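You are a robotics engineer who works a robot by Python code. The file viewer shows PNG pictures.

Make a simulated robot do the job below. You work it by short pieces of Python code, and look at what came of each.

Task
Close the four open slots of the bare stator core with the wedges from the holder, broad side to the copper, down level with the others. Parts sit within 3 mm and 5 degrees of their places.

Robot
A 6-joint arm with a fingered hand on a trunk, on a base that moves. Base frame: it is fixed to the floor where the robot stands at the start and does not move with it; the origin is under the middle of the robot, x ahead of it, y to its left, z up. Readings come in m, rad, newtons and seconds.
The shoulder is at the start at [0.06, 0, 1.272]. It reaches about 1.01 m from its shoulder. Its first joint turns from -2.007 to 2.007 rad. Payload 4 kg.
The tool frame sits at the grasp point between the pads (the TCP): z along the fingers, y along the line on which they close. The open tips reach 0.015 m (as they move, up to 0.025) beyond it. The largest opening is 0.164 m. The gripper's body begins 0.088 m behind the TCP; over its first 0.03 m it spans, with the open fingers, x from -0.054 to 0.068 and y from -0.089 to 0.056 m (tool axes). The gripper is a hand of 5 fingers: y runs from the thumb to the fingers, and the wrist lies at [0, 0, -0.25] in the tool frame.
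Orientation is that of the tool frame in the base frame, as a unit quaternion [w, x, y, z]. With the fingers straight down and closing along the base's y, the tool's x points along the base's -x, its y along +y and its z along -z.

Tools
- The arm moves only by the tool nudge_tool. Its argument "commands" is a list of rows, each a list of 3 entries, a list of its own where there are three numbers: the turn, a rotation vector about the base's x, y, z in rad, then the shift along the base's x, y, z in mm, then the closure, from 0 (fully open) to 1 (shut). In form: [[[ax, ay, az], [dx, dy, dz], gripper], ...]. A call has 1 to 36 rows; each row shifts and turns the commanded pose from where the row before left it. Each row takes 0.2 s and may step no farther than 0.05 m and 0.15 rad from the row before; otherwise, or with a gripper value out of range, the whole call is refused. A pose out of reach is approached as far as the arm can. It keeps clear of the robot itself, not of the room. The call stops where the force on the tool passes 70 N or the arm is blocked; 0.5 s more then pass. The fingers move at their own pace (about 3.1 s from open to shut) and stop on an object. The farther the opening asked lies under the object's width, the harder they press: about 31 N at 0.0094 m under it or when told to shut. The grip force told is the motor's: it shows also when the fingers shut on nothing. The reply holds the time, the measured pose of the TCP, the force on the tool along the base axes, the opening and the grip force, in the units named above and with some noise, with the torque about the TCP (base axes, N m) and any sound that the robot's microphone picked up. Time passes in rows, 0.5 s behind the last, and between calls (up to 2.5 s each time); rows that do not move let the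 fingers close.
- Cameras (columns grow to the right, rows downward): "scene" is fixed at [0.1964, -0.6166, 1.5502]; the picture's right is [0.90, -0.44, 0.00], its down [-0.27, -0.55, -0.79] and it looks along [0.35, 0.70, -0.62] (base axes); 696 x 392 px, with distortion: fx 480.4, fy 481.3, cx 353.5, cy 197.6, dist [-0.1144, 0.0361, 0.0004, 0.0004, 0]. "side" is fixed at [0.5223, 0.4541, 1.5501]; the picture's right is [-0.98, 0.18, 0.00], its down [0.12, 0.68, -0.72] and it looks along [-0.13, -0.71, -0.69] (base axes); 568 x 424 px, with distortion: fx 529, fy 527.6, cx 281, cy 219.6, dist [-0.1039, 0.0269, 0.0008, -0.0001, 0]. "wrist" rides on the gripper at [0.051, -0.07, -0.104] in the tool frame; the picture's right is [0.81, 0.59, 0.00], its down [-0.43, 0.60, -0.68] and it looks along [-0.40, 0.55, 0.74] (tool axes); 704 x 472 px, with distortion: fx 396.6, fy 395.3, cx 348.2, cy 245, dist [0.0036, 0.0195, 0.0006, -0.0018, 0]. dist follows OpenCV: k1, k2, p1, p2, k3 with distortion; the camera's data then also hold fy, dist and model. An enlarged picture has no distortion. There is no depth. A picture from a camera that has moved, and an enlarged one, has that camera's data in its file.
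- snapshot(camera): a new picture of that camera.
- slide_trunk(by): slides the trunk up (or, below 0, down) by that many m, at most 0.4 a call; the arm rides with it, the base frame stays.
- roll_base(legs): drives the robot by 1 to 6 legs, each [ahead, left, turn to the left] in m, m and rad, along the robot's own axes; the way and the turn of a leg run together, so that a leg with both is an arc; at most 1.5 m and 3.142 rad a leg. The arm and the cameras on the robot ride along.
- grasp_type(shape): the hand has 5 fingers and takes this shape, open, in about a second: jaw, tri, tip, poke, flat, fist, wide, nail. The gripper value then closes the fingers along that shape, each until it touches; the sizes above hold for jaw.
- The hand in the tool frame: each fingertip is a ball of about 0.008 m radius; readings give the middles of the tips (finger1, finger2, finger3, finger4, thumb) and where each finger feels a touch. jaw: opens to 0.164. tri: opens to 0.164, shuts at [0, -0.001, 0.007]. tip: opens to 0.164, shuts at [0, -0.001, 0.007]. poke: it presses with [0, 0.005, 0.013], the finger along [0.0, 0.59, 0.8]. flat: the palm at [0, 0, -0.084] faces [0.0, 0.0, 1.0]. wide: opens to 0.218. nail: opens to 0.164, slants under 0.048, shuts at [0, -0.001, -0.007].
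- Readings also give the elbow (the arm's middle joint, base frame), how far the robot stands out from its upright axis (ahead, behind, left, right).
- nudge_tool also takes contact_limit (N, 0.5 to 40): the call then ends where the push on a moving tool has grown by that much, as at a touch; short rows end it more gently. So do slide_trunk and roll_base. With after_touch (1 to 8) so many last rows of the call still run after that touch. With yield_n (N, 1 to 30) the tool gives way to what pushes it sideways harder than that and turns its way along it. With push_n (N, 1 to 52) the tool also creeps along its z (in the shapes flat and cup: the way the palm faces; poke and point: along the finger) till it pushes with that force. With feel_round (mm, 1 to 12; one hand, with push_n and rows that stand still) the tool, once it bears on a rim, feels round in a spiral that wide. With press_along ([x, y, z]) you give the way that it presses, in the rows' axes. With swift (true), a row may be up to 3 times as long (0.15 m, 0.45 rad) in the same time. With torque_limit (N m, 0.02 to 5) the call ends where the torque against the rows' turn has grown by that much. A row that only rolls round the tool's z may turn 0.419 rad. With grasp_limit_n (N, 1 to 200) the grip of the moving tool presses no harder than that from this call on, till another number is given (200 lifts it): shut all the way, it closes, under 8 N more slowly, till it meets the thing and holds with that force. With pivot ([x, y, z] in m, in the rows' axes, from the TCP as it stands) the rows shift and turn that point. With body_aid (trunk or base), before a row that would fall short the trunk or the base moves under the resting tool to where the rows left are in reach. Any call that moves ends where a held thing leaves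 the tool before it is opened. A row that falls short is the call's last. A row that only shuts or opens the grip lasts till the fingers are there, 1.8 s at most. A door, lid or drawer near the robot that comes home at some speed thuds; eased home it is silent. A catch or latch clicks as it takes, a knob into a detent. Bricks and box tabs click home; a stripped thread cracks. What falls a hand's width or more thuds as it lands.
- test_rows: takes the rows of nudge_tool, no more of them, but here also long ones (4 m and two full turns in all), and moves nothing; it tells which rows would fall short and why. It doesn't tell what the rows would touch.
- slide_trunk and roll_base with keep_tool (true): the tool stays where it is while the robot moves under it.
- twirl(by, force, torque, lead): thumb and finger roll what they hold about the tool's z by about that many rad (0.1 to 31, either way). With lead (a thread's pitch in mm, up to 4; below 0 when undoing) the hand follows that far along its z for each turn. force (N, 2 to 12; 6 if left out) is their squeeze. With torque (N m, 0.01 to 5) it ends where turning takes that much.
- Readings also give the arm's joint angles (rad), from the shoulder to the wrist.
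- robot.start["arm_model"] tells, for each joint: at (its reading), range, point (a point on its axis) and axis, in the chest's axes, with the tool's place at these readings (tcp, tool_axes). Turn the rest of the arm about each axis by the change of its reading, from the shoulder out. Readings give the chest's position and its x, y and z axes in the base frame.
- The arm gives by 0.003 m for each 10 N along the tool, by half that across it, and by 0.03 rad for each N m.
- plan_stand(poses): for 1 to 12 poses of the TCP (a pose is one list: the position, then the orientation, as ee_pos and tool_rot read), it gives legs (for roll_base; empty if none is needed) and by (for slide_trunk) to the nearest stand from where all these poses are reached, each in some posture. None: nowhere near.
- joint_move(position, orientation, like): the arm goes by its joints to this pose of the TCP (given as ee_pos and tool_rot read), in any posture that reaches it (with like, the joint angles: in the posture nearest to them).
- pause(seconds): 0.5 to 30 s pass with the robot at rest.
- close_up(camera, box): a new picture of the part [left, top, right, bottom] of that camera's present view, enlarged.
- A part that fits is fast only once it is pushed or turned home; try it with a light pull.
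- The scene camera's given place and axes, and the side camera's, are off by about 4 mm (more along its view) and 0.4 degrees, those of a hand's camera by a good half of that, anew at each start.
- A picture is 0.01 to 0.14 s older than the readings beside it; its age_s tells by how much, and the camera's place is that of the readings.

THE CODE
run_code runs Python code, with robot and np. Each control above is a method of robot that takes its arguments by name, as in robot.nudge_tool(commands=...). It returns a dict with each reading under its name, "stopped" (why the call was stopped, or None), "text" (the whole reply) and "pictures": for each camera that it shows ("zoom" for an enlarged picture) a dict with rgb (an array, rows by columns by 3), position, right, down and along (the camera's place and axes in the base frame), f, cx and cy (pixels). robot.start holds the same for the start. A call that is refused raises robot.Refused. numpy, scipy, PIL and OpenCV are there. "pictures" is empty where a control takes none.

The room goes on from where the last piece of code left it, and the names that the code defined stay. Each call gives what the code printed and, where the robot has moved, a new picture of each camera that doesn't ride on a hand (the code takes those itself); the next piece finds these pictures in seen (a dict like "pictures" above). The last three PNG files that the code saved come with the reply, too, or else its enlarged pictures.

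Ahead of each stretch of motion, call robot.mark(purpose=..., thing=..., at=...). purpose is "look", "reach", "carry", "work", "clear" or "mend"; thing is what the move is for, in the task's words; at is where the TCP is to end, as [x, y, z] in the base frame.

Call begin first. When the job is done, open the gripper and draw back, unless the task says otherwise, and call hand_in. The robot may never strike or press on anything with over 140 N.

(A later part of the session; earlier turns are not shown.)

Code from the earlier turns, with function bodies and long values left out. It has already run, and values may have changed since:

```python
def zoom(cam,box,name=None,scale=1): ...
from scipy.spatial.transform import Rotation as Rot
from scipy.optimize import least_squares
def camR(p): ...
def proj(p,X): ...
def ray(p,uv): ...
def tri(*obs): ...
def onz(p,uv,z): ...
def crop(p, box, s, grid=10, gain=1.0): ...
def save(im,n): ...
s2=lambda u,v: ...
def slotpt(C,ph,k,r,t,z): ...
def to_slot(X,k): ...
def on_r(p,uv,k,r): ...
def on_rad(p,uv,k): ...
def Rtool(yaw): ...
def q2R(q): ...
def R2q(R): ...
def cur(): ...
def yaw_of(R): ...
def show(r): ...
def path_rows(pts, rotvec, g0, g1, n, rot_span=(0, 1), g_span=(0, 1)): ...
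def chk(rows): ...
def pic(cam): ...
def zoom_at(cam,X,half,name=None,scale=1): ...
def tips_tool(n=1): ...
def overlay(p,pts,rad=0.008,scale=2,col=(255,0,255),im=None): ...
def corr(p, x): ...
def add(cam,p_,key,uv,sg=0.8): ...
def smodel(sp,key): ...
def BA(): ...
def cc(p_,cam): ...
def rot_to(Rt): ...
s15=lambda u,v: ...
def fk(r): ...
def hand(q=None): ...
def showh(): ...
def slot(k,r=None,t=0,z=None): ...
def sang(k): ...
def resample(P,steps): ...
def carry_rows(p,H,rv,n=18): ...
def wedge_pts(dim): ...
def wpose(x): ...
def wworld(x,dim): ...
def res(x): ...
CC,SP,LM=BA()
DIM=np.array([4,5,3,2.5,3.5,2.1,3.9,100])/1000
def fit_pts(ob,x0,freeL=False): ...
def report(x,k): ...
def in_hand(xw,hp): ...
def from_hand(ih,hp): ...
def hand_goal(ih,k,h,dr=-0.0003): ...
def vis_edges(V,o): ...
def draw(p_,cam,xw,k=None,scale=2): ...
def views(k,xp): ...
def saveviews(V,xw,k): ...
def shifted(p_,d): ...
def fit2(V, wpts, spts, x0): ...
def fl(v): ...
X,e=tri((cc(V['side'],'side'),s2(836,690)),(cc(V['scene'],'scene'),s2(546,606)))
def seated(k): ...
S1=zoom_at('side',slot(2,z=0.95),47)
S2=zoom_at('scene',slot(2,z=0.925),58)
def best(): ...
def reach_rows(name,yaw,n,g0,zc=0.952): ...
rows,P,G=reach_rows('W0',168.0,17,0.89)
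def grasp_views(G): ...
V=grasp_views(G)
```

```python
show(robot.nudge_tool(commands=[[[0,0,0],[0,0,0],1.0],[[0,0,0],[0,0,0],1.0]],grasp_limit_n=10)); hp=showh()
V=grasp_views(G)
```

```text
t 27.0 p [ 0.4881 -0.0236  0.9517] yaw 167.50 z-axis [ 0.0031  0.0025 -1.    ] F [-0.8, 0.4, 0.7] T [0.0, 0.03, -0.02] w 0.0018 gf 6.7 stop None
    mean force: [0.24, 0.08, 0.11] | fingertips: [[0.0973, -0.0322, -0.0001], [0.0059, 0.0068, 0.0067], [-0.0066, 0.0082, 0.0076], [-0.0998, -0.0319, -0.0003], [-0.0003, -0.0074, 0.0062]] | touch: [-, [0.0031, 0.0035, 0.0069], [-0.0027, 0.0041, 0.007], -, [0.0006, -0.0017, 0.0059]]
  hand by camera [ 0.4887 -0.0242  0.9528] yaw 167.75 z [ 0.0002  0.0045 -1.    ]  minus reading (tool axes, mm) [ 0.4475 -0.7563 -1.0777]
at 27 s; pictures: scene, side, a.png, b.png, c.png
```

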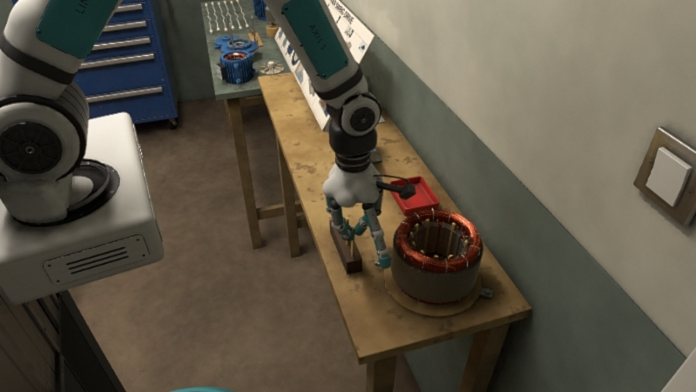

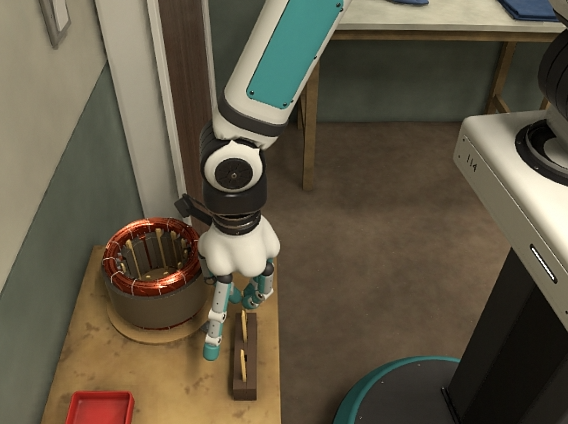

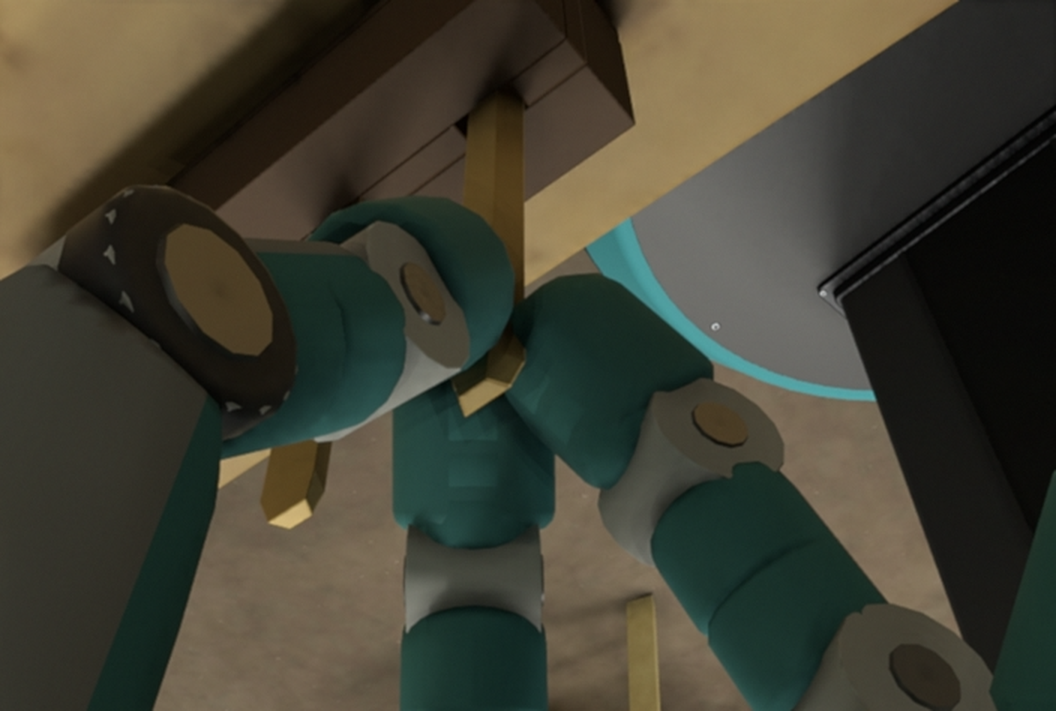

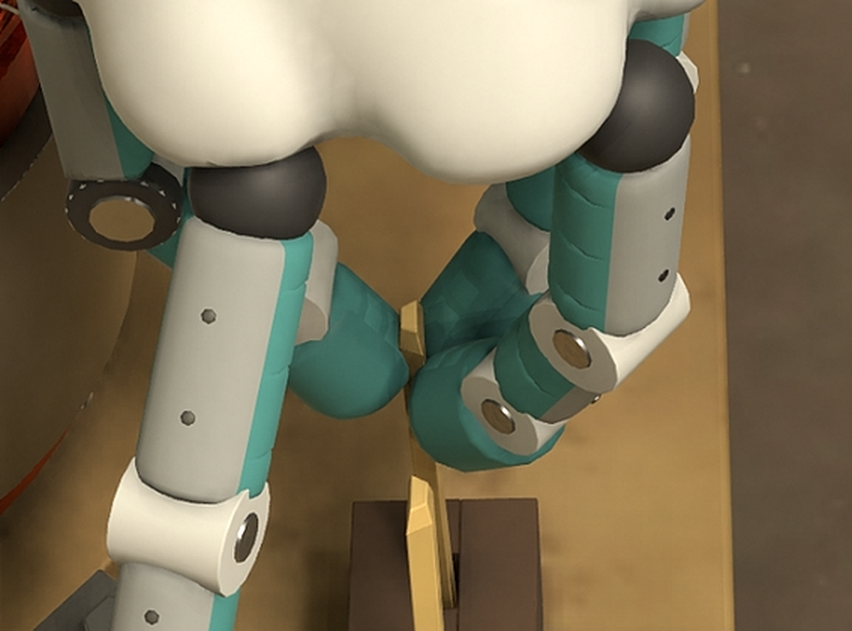

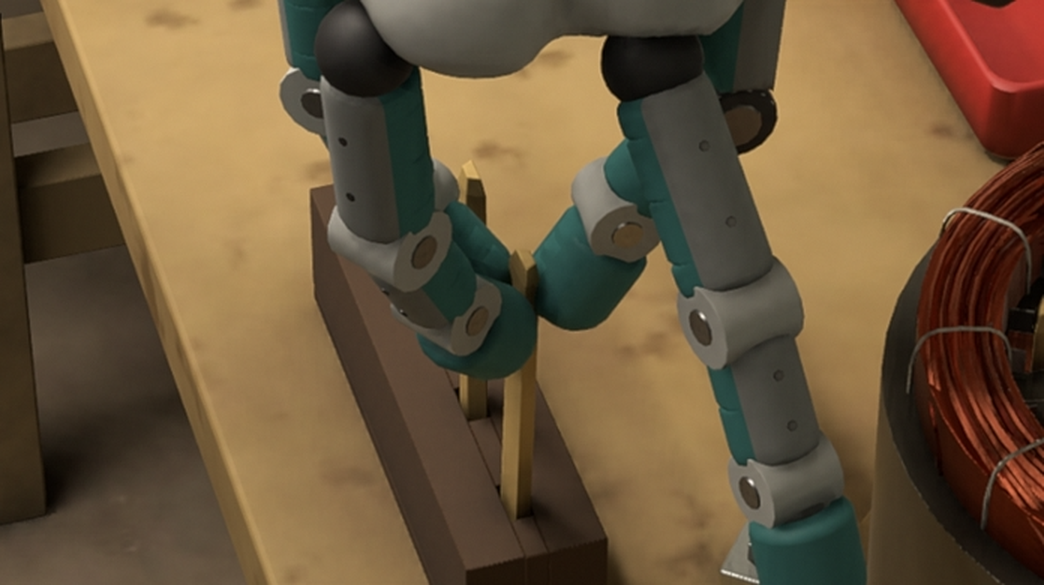

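```python
k=1; p,R=best(); Rg=Rtool(sang(k)-3); H=slot(k,z=1.070)
rv=Rot.from_matrix(Rg@R.T).as_rotvec()
rows,Q=carry_rows(p,H,rv,21); chk(rows); print(np.c_[Q,np.linalg.norm(Q[:,:2]-SP[:2],axis=1),Q[:,2]-0.091][8:])
t=robot.test_rows(commands=rows)['text']; print(t)
if t.startswith('every') and max(np.linalg.norm(r[0]) for r in rows)<0.15:
    robot.mark(purpose='carry',thing='wedge to the open slot',at=fl(slot(k,z=0.99)))
    show(robot.nudge_tool(commands=rows)); hp=showh()
    xp=np.r_[hp[0]+hp[1][:,2]*0.09,np.radians(sang(k)),0,0]
    V=views(k,xp-[0,0,0.012,0,0,0]); saveviews(V,None,k)
```

```text
rows 21 max step 14.9 max turn 0.144
[[ 0.5012 -0.0288  1.0465  0.1447  0.9555]
 [ 0.5106 -0.0324  1.0574  0.1352  0.9664]
 [ 0.5222 -0.0368  1.0657  0.1237  0.9747]
 [ 0.535  -0.0417  1.0716  0.1112  0.9806]
 [ 0.5483 -0.0468  1.0758  0.0984  0.9848]
 [ 0.562  -0.052   1.0788  0.0859  0.9878]
 [ 0.5757 -0.0573  1.081   0.074   0.99  ]
 [ 0.5896 -0.0626  1.0825  0.0632  0.9915]
 [ 0.6035 -0.0679  1.0832  0.0544  0.9922]
 [ 0.6174 -0.0732  1.0829  0.0487  0.9919]
 [ 0.6297 -0.0779  1.081   0.0471  0.99  ]
 [ 0.6384 -0.0812  1.0777  0.0481  0.9867]
 [ 0.6428 -0.0829  1.0732  0.0493  0.9822]
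 [ 0.6435 -0.0832  1.07    0.0496  0.979 ]]
every row is in reach
fingertips at the last pose, as now bent (base frame): [[0.55, -0.041, 1.069], [0.644, -0.074, 1.063], [0.654, -0.082, 1.063], [0.697, -0.174, 1.07], [0.639, -0.089, 1.064]]
t 31.9 p [ 0.6433 -0.0845  1.0697] yaw 47.91 z-axis [-0.0078 -0.0034 -1.    ] F [0.0, 0.1, 0.5] T [-0.01, -0.03, 0.04] w 0.0018 gf 7.3 stop None
    fingertips: [[0.0895, -0.0294, 0.0048], [0.0063, 0.0074, 0.008], [-0.0059, 0.0096, 0.0077], [-0.0882, -0.0293, 0.0049], [-0.0002, -0.0072, 0.0047]] | touch: [-, [0.0025, 0.0048, 0.0072], [-0.0027, 0.0061, 0.007], -, [0.0002, -0.001, 0.0056]]
  hand by camera [ 0.6454 -0.0839  1.0705] yaw 48.07 z [-0.0031 -0.0038 -1.    ]  minus reading (tool axes, mm) [-1.2115  1.8296 -0.7785]
at 32 s; pictures: scene, side, a.png, b.png, c.png
```

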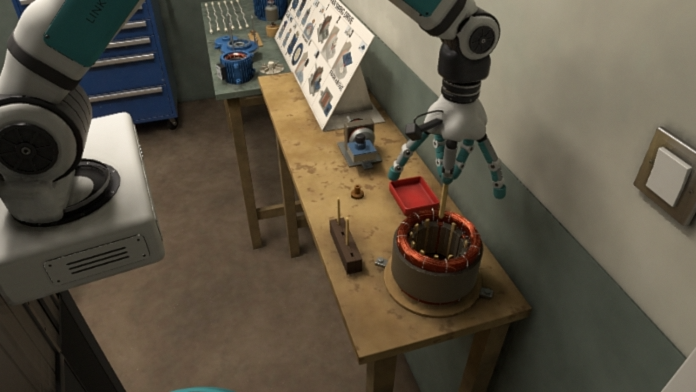

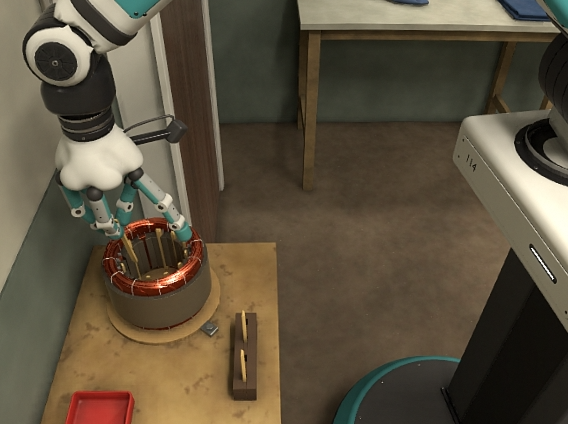

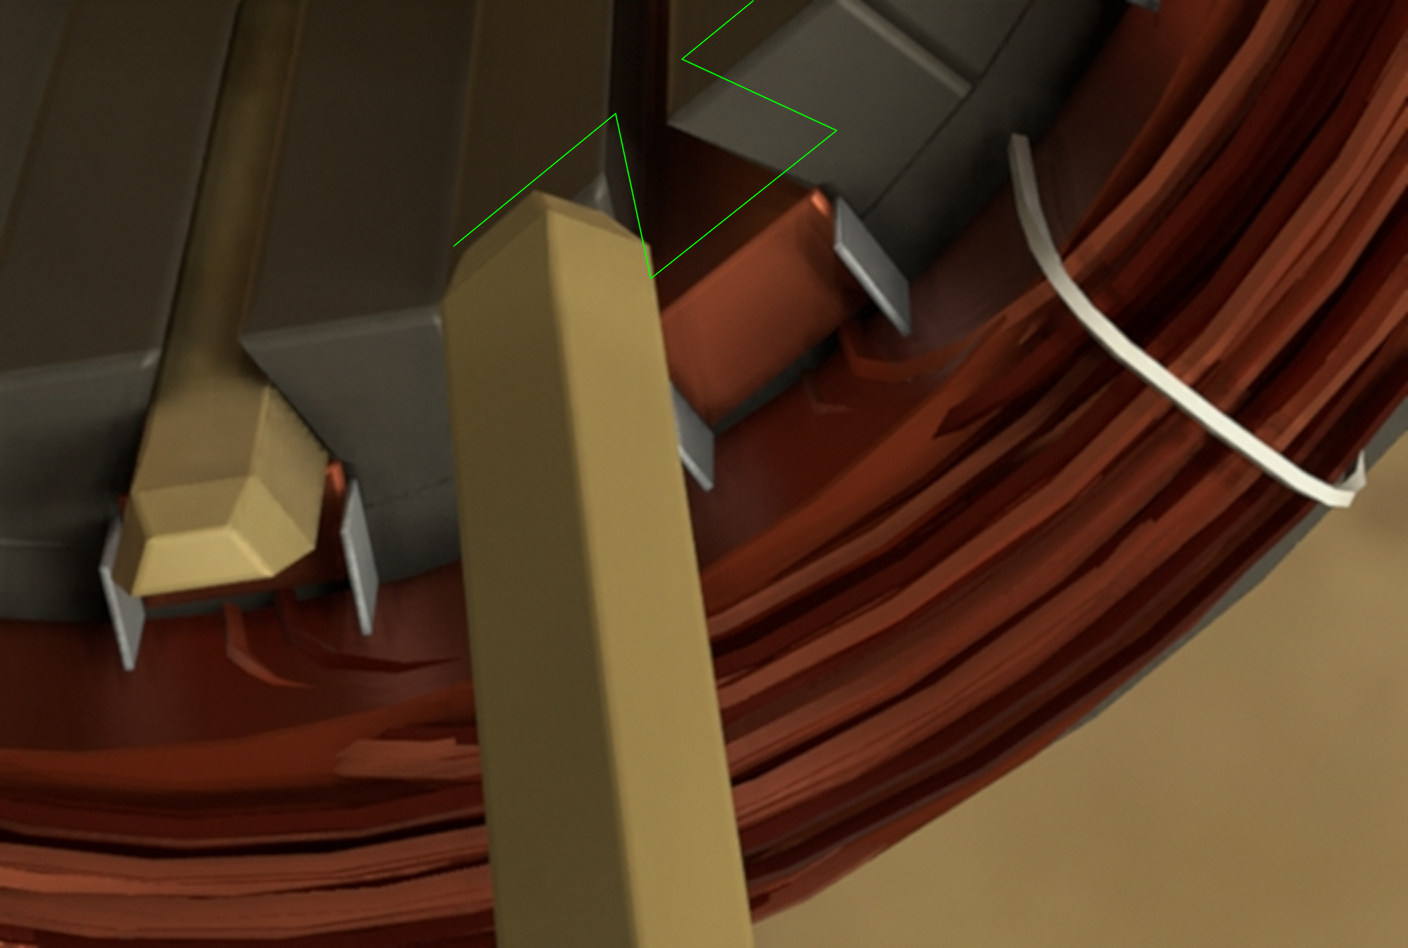

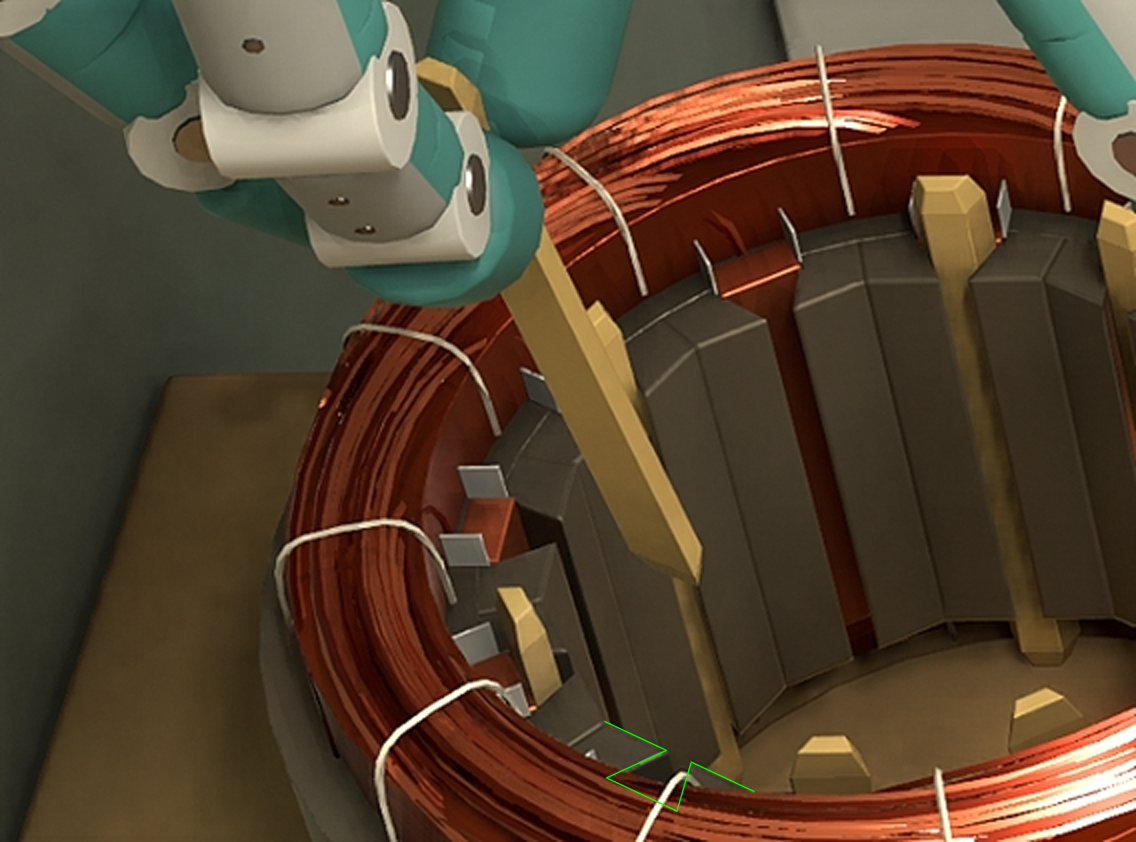

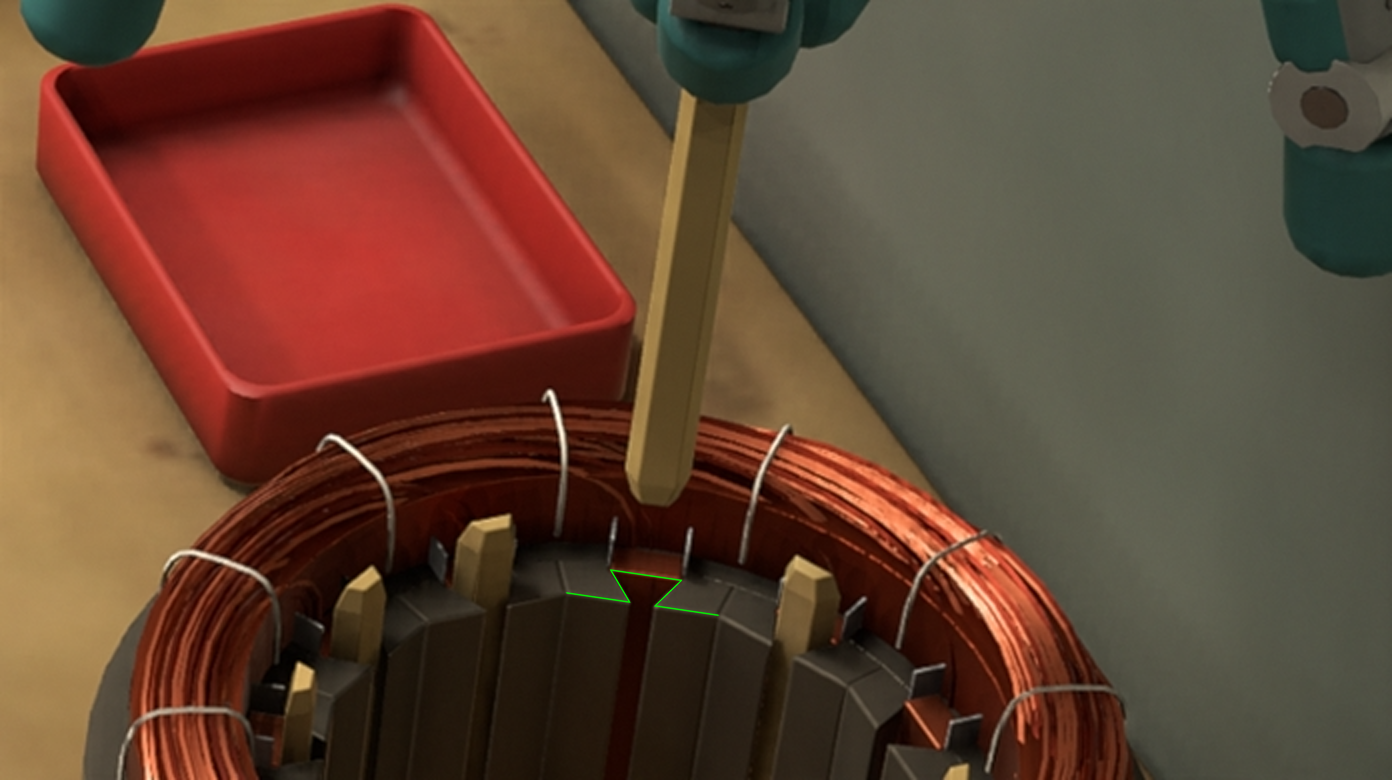

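```python
def fit2(V,wpts,spts,x0):
    def res(x):
        P=wworld(x[:6],DIM); out=[]
        for c,dct in wpts.items():
            q=cc(V[c],c.rstrip('2'))
            if c.startswith('wrist'): q=shifted(q,x[6:])
            sg={'wrist':2,'wrist2':1.5}.get(c,1)
            for i,uv in dct.items():
                if isinstance(i,tuple):
                    a_,b_=proj(q,P[list(i[:2])]); n=np.array([a_[1]-b_[1],b_[0]-a_[0]]); out.append((np.array(s2(*uv))-a_)@n/np.linalg.norm(n)/sg)
                else: out+=list((proj(q,P[i])[0]-s2(*uv))/sg)
        q=shifted(cc(V['wrist'],'wrist'),x[6:])
        for key,uv in spts.items(): out+=list((proj(q,smodel(SP,('s',)+key))[0]-s2(*uv))/2)
        return np.r_[out,x[6:]/0.0015]
    f=least_squares(res,np.r_[x0,0,0,0],x_scale=[1e-3]*3+[.02]*3+[1e-3]*3)
    f=least_squares(res,f.x,x_scale=[1e-3]*3+[.02]*3+[1e-3]*3,loss='soft_l1'); print('rms %.2f'%np.sqrt(np.mean(f.fun**2)),f.fun.round(1),'wrist shift',f.x[6:]*1e3)
    return f.x[:6],f.x[6:]
wp={'wrist':{3:(535,190),7:(546,209),4:(649,245),0:(604,214),2:(460,254),6:(443,302),(6,10):(497,947),(4,8):(755,947),(7,11):(638,947)},
    'side':{5:(629,548),4:(689,571),7:(703,548),0:(696,586),15:(458,68),14:(428,57),12:(449,82)},
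    'scene':{3:(641,502),2:(667,505),4:(626,467),5:(692,472),(4,8):(681,95),(5,9):(747,105)}}
sp={(1,'m',1):(668,125),(1,'m',-1):(604,172),(1,'c',1):(820,187),(0,'m',-1):(160,350),(0,'m',1):(241,337),(0,'t',1):(438,306),(0,'w',0):(195,562)}
xw,dw=fit2(V,wp,sp,xp); report(xw,k)
Vs=dict(V); Vs['wrist']=shifted(V['wrist'],dw); saveviews(Vs,xw,k)
hp_=(hp[0]+dw,hp[1]); IH=in_hand(xw,hp_); print(IH, np.degrees(xw[3:]))
```

```text
rms 0.91 [ 0.6  0.1  0.5  0.3 -0.2  0.7 -0.5 -0.6  0.5  0.2 -1.2  0.2  0.3  0.
  0.7 -0.2 -0.   2.2  2.3 -1.5 -1.2  0.1 -0.5 -0.8 -1.6 -0.6 -2.   1.6
  1.3 -0.4  0.4  0.3  0.7 -0.2  0.5 -0.6  2.4  0.3 -0.5 -0.2 -1.1 -0.6
  0.5  0.1  0.9 -0.7 -0.7 -0.8 -0.5  0.8 -0.4  0.1  0.  -2.   0.   0. ] wrist shift [-2.9266  0.0638  0.0061]
bottom r,t,z mm [-12.44   0.51  27.91]  top [  1.22   0.2  123.95]  top over level 109.72  yaw err 1.22
(array([-0.0003, -0.0108,  0.0924]), array([[ 0.0696,  0.9976,  0.0034],
       [ 0.9883, -0.0694,  0.136 ],
       [ 0.1359, -0.0061, -0.9907]])) [52.1013  8.0893  0.359 ]
at 32 s; pictures: a.png, b.png, c.png
```

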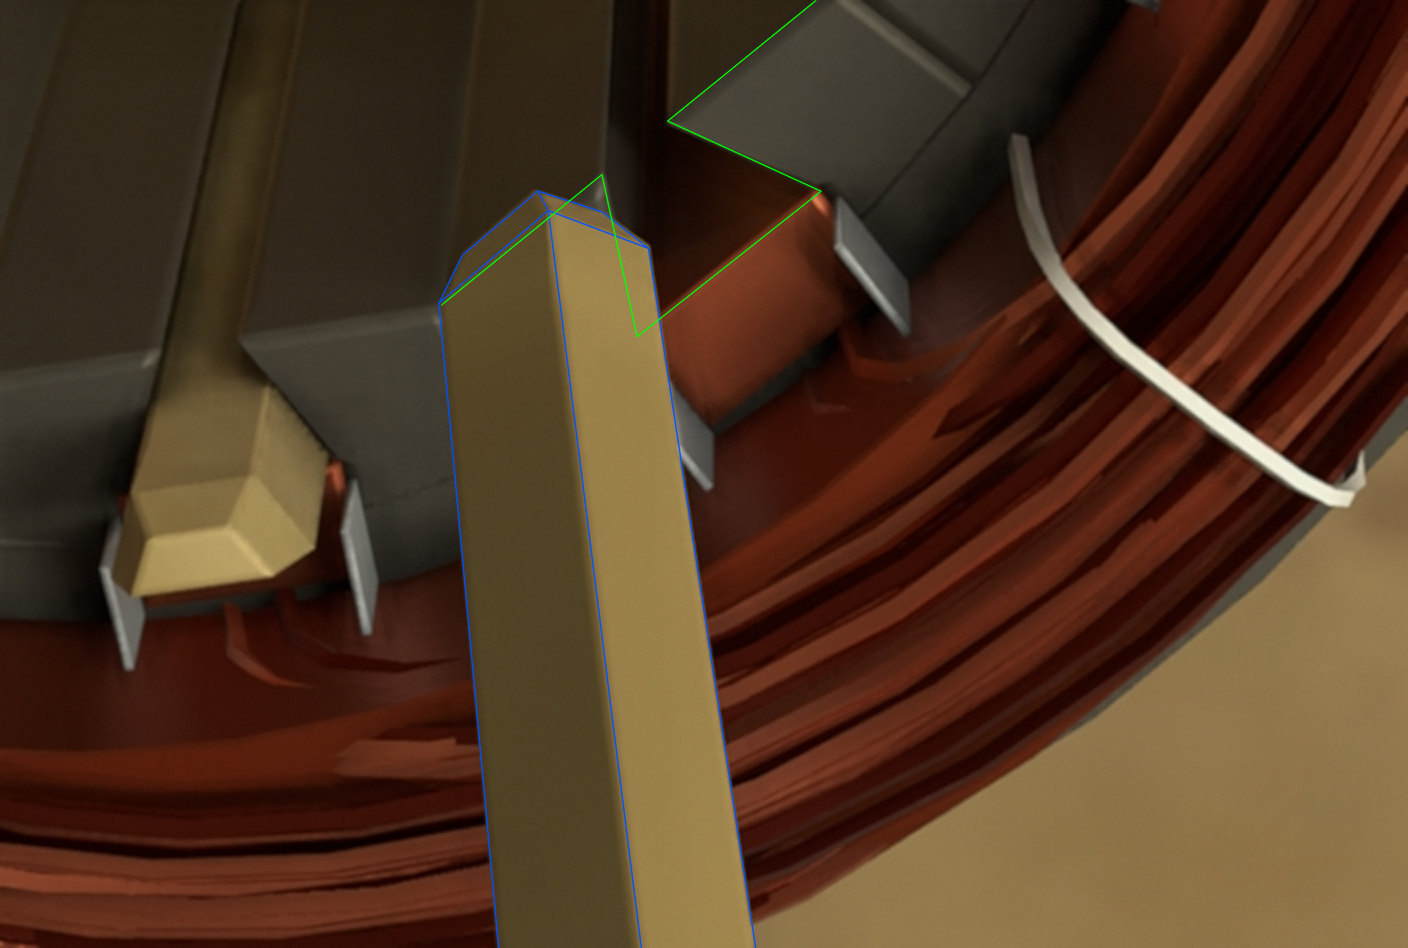

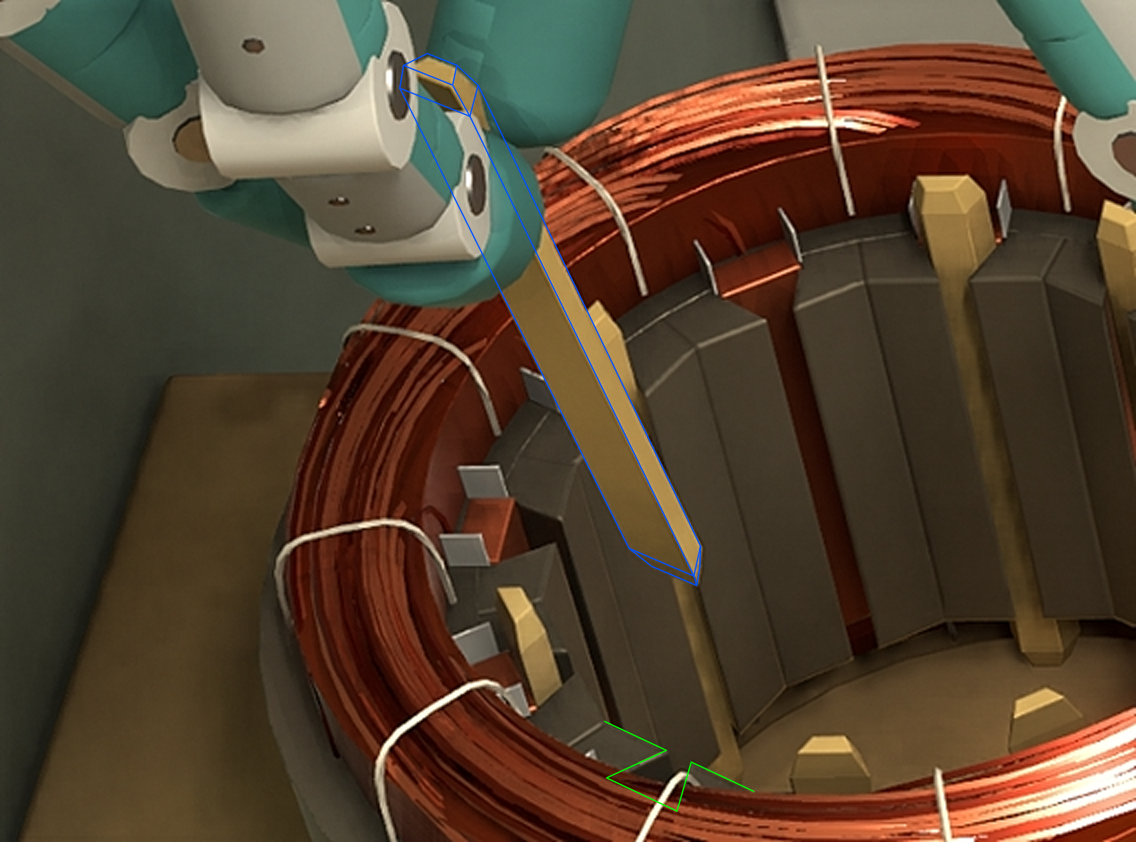

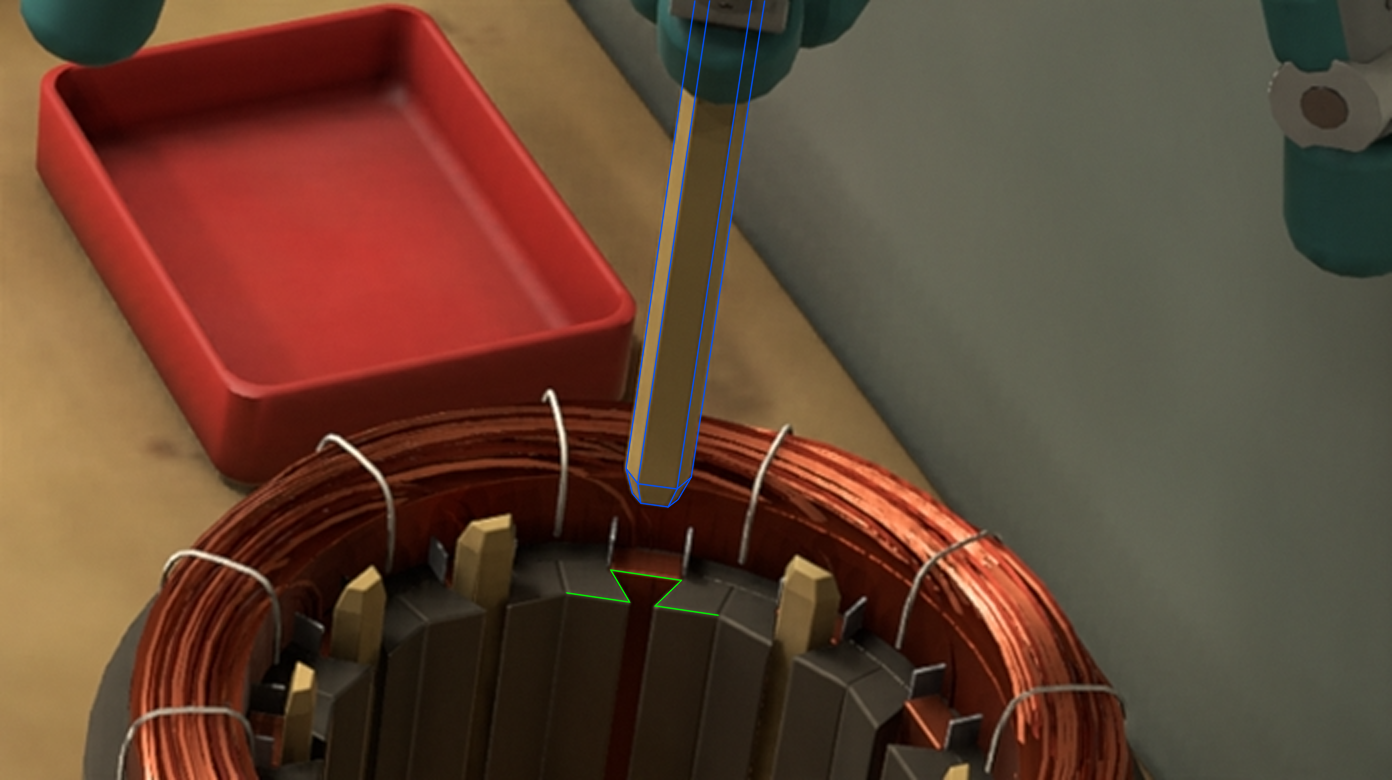

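```python
def creep(ih,deg):
    piv=np.array([0,0.002,0.0065]); Rc=Rot.from_rotvec([np.radians(deg),0,0]).as_matrix()
    return piv+Rc@(ih[0]-piv),Rc@ih[1]
IHc=creep(IH,1.5); print(IHc[0],IH[0])
pg,Rg=hand_goal(IHc,k,0.0035,dr=-0.0002)
rv=Rot.from_matrix(Rg@hp_[1].T).as_rotvec(); print(pg,np.degrees(rv))
rows,P=path_rows([hp_[0],np.r_[pg[:2],hp_[0][2]-0.008],pg],rv,1,1,6,rot_span=(0,0.8)); chk(rows)
robot.mark(purpose='carry',thing='wedge to the open slot',at=fl(pg))
show(robot.nudge_tool(commands=rows)); hp=showh()
xp=from_hand(IHc,(pg,Rg))
V=views(k,xp); saveviews(V,None,None)
```

```text
[-0.0003 -0.013   0.0921] [-0.0003 -0.0108  0.0924]
[ 0.642  -0.0848  1.0467] [ 7.2123 -6.3312 -1.197 ]
rows 6 max step 5.3 max turn 0.044
t 33.3 p [ 0.6451 -0.0852  1.0455] yaw 46.88 z-axis [ 0.1071  0.1248 -0.9864] F [0.5, 0.0, 0.3] T [0.0, 0.0, 0.02] w 0.0017 gf 7.2 stop None
    fingertips: [[0.0895, -0.0294, 0.0048], [0.0063, 0.0074, 0.008], [-0.0059, 0.0096, 0.0077], [-0.0882, -0.0293, 0.0049], [-0.0002, -0.0072, 0.0047]] | touch: [-, [0.0031, 0.0053, 0.0072], [-0.002, 0.0066, 0.0073], -, [0.0013, -0.0011, 0.0066]]
  hand by camera [ 0.6458 -0.0845  1.0466] yaw 47.11 z [ 0.1098  0.1233 -0.9863]  minus reading (tool axes, mm) [ 0.0016  1.1709 -0.9656]
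at 33 s; pictures: scene, side, a.png, b.png, c.png
```

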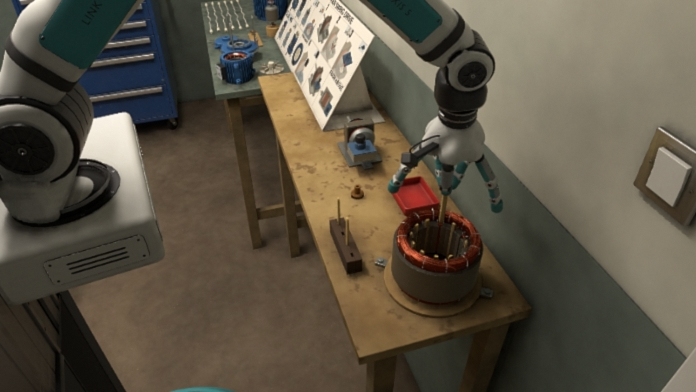

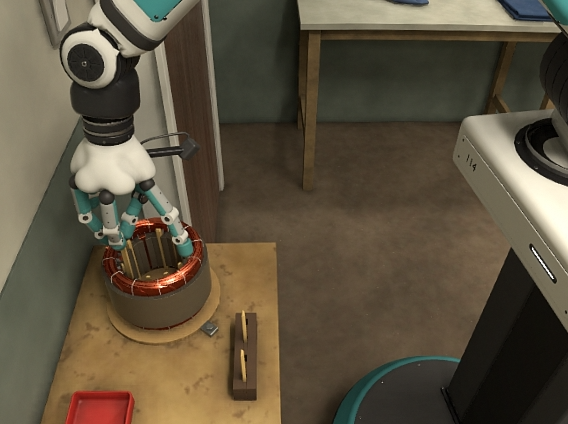

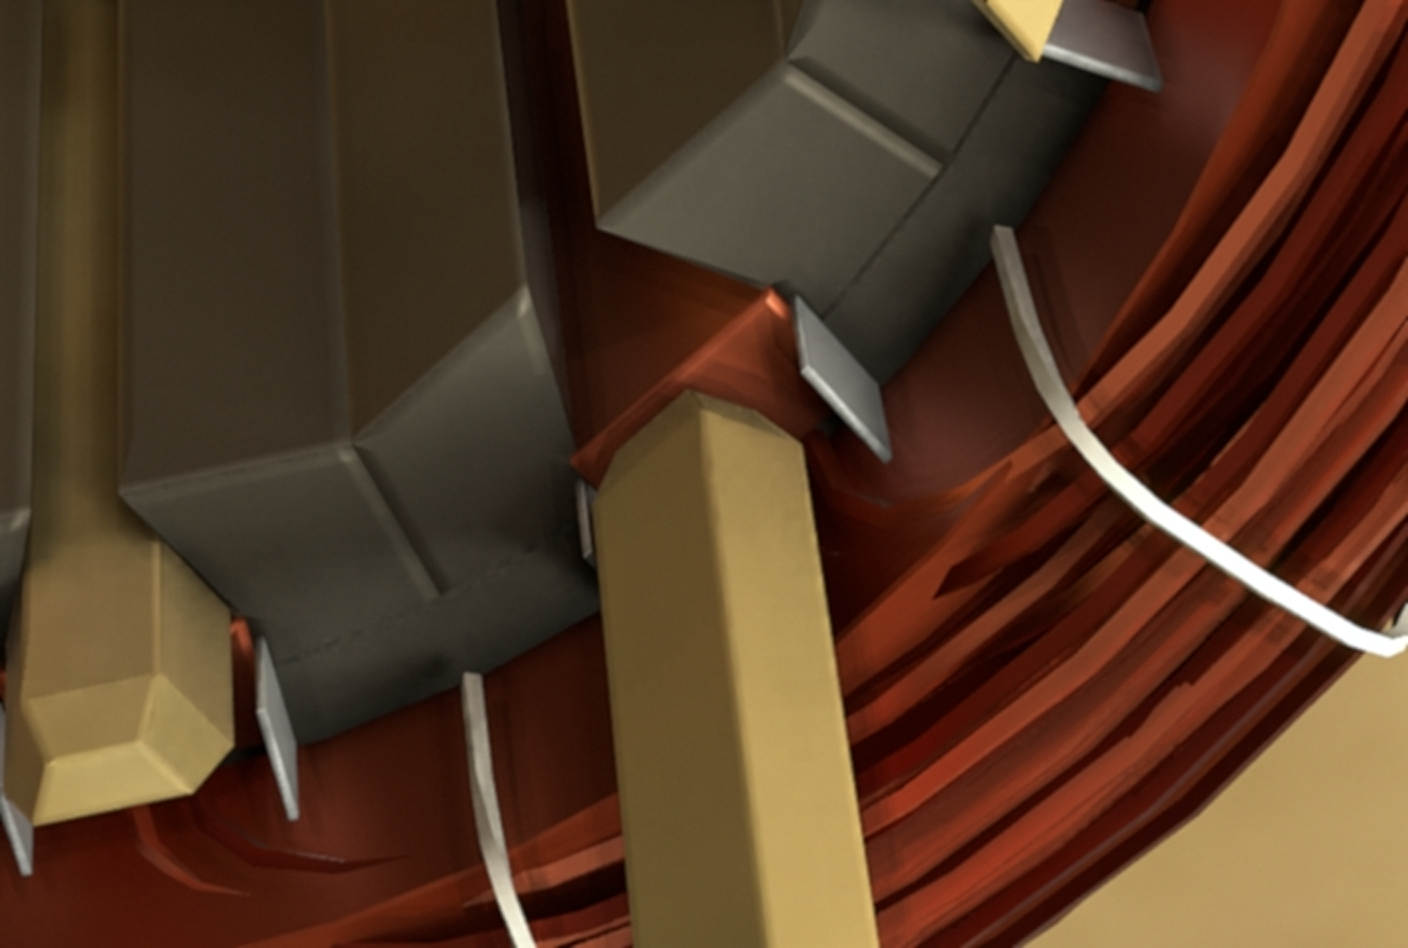

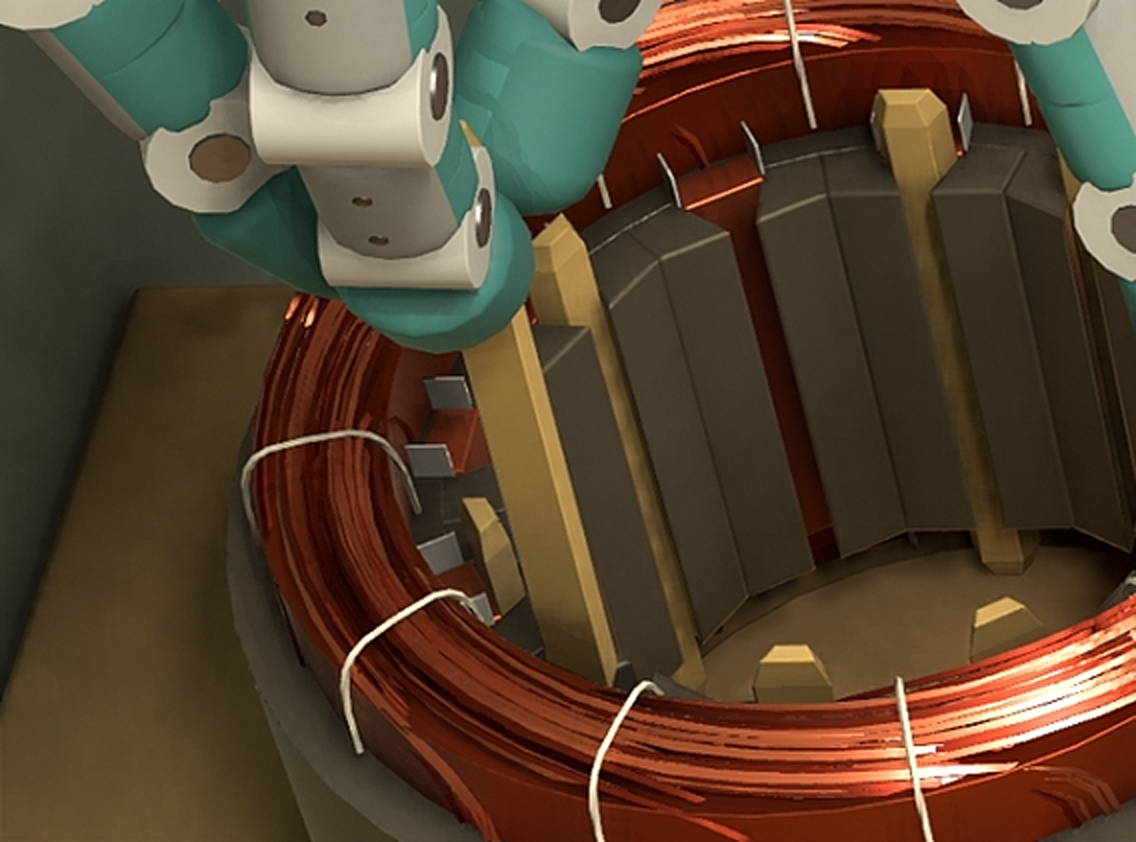

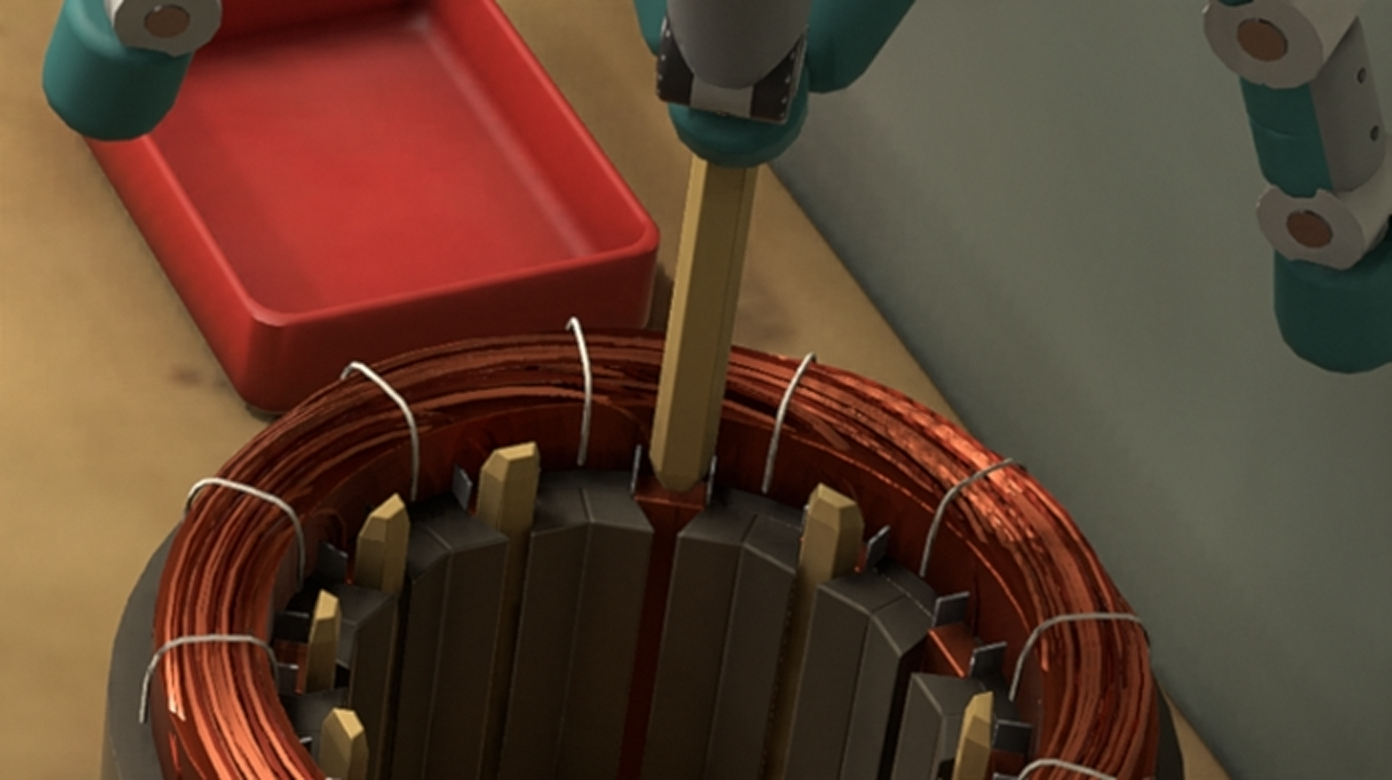

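```python
wp={'wrist':{3:(691,391),7:(698,404),4:(803,443),0:(758,410),2:(617,450),6:(593,497),(6,10):(632,947),(4,8):(880,947),(7,11):(770,947)},
    'side':{(5,9):(464,352),(5,9,1):(546,660),(7,11):(524,308),(7,11,1):(617,660),(4,8):(510,325),(4,8,1):(608,684)},
    'scene':{3:(667,488),2:(690,490),4:(650,457),5:(714,463),(4,8):(692,158),(5,9):(758,168)}}
sp={(1,'m',1):(597,226),(1,'m',-1):(526,285),(1,'t',-1):(353,443),(1,'t',1):(785,60),(1,'c',1):(773,286),(1,'c',-1):(570,463),(0,'m',1):(119,492),(0,'w',0):(101,778)}
xw,dw=fit2(V,wp,sp,xp); report(xw,k)
Vs=dict(V); Vs['wrist']=shifted(V['wrist'],dw); saveviews(Vs,xw,k)
hp_=(hp[0]+dw,hp[1]); print(IH[0]); IH=in_hand(xw,hp_); print(IH, np.degrees(xw[3:]), hp_[0])
```

```text
rms 0.74 [-0.  -1.2  0.9  0.5 -0.2  0.4 -0.6 -0.6 -0.6  0.  -0.5  0.4  0.2 -0.2
  0.1  1.   0.2 -0.2  0.5 -1.   0.7 -2.  -0.2 -0.2  0.8 -0.4 -1.8 -0.8
 -0.1 -0.1 -0.1  0.1 -0.5 -0.2  0.5 -0.9 -0.7 -0.1  0.2  0.8  1.   1.
 -0.5 -0.2 -1.   0.7  1.4 -1.7 -0.2 -0.3] wrist shift [-2.5213 -0.2431 -0.394 ]
bottom r,t,z mm [ 2.68 -0.76  3.72]  top [  0.18  -0.78 100.69]  top over level 86.46  yaw err -0.11
[-0.0003 -0.0108  0.0924]
(array([-0.    , -0.0113,  0.0917]), array([[ 0.0632,  0.998 ,  0.0016],
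       [ 0.9882, -0.0628,  0.1396],
       [ 0.1394, -0.0072, -0.9902]])) [50.7643 -1.4811  0.0128] [ 0.6433 -0.0847  1.0463]
at 33 s; pictures: a.png, b.png, c.png
```

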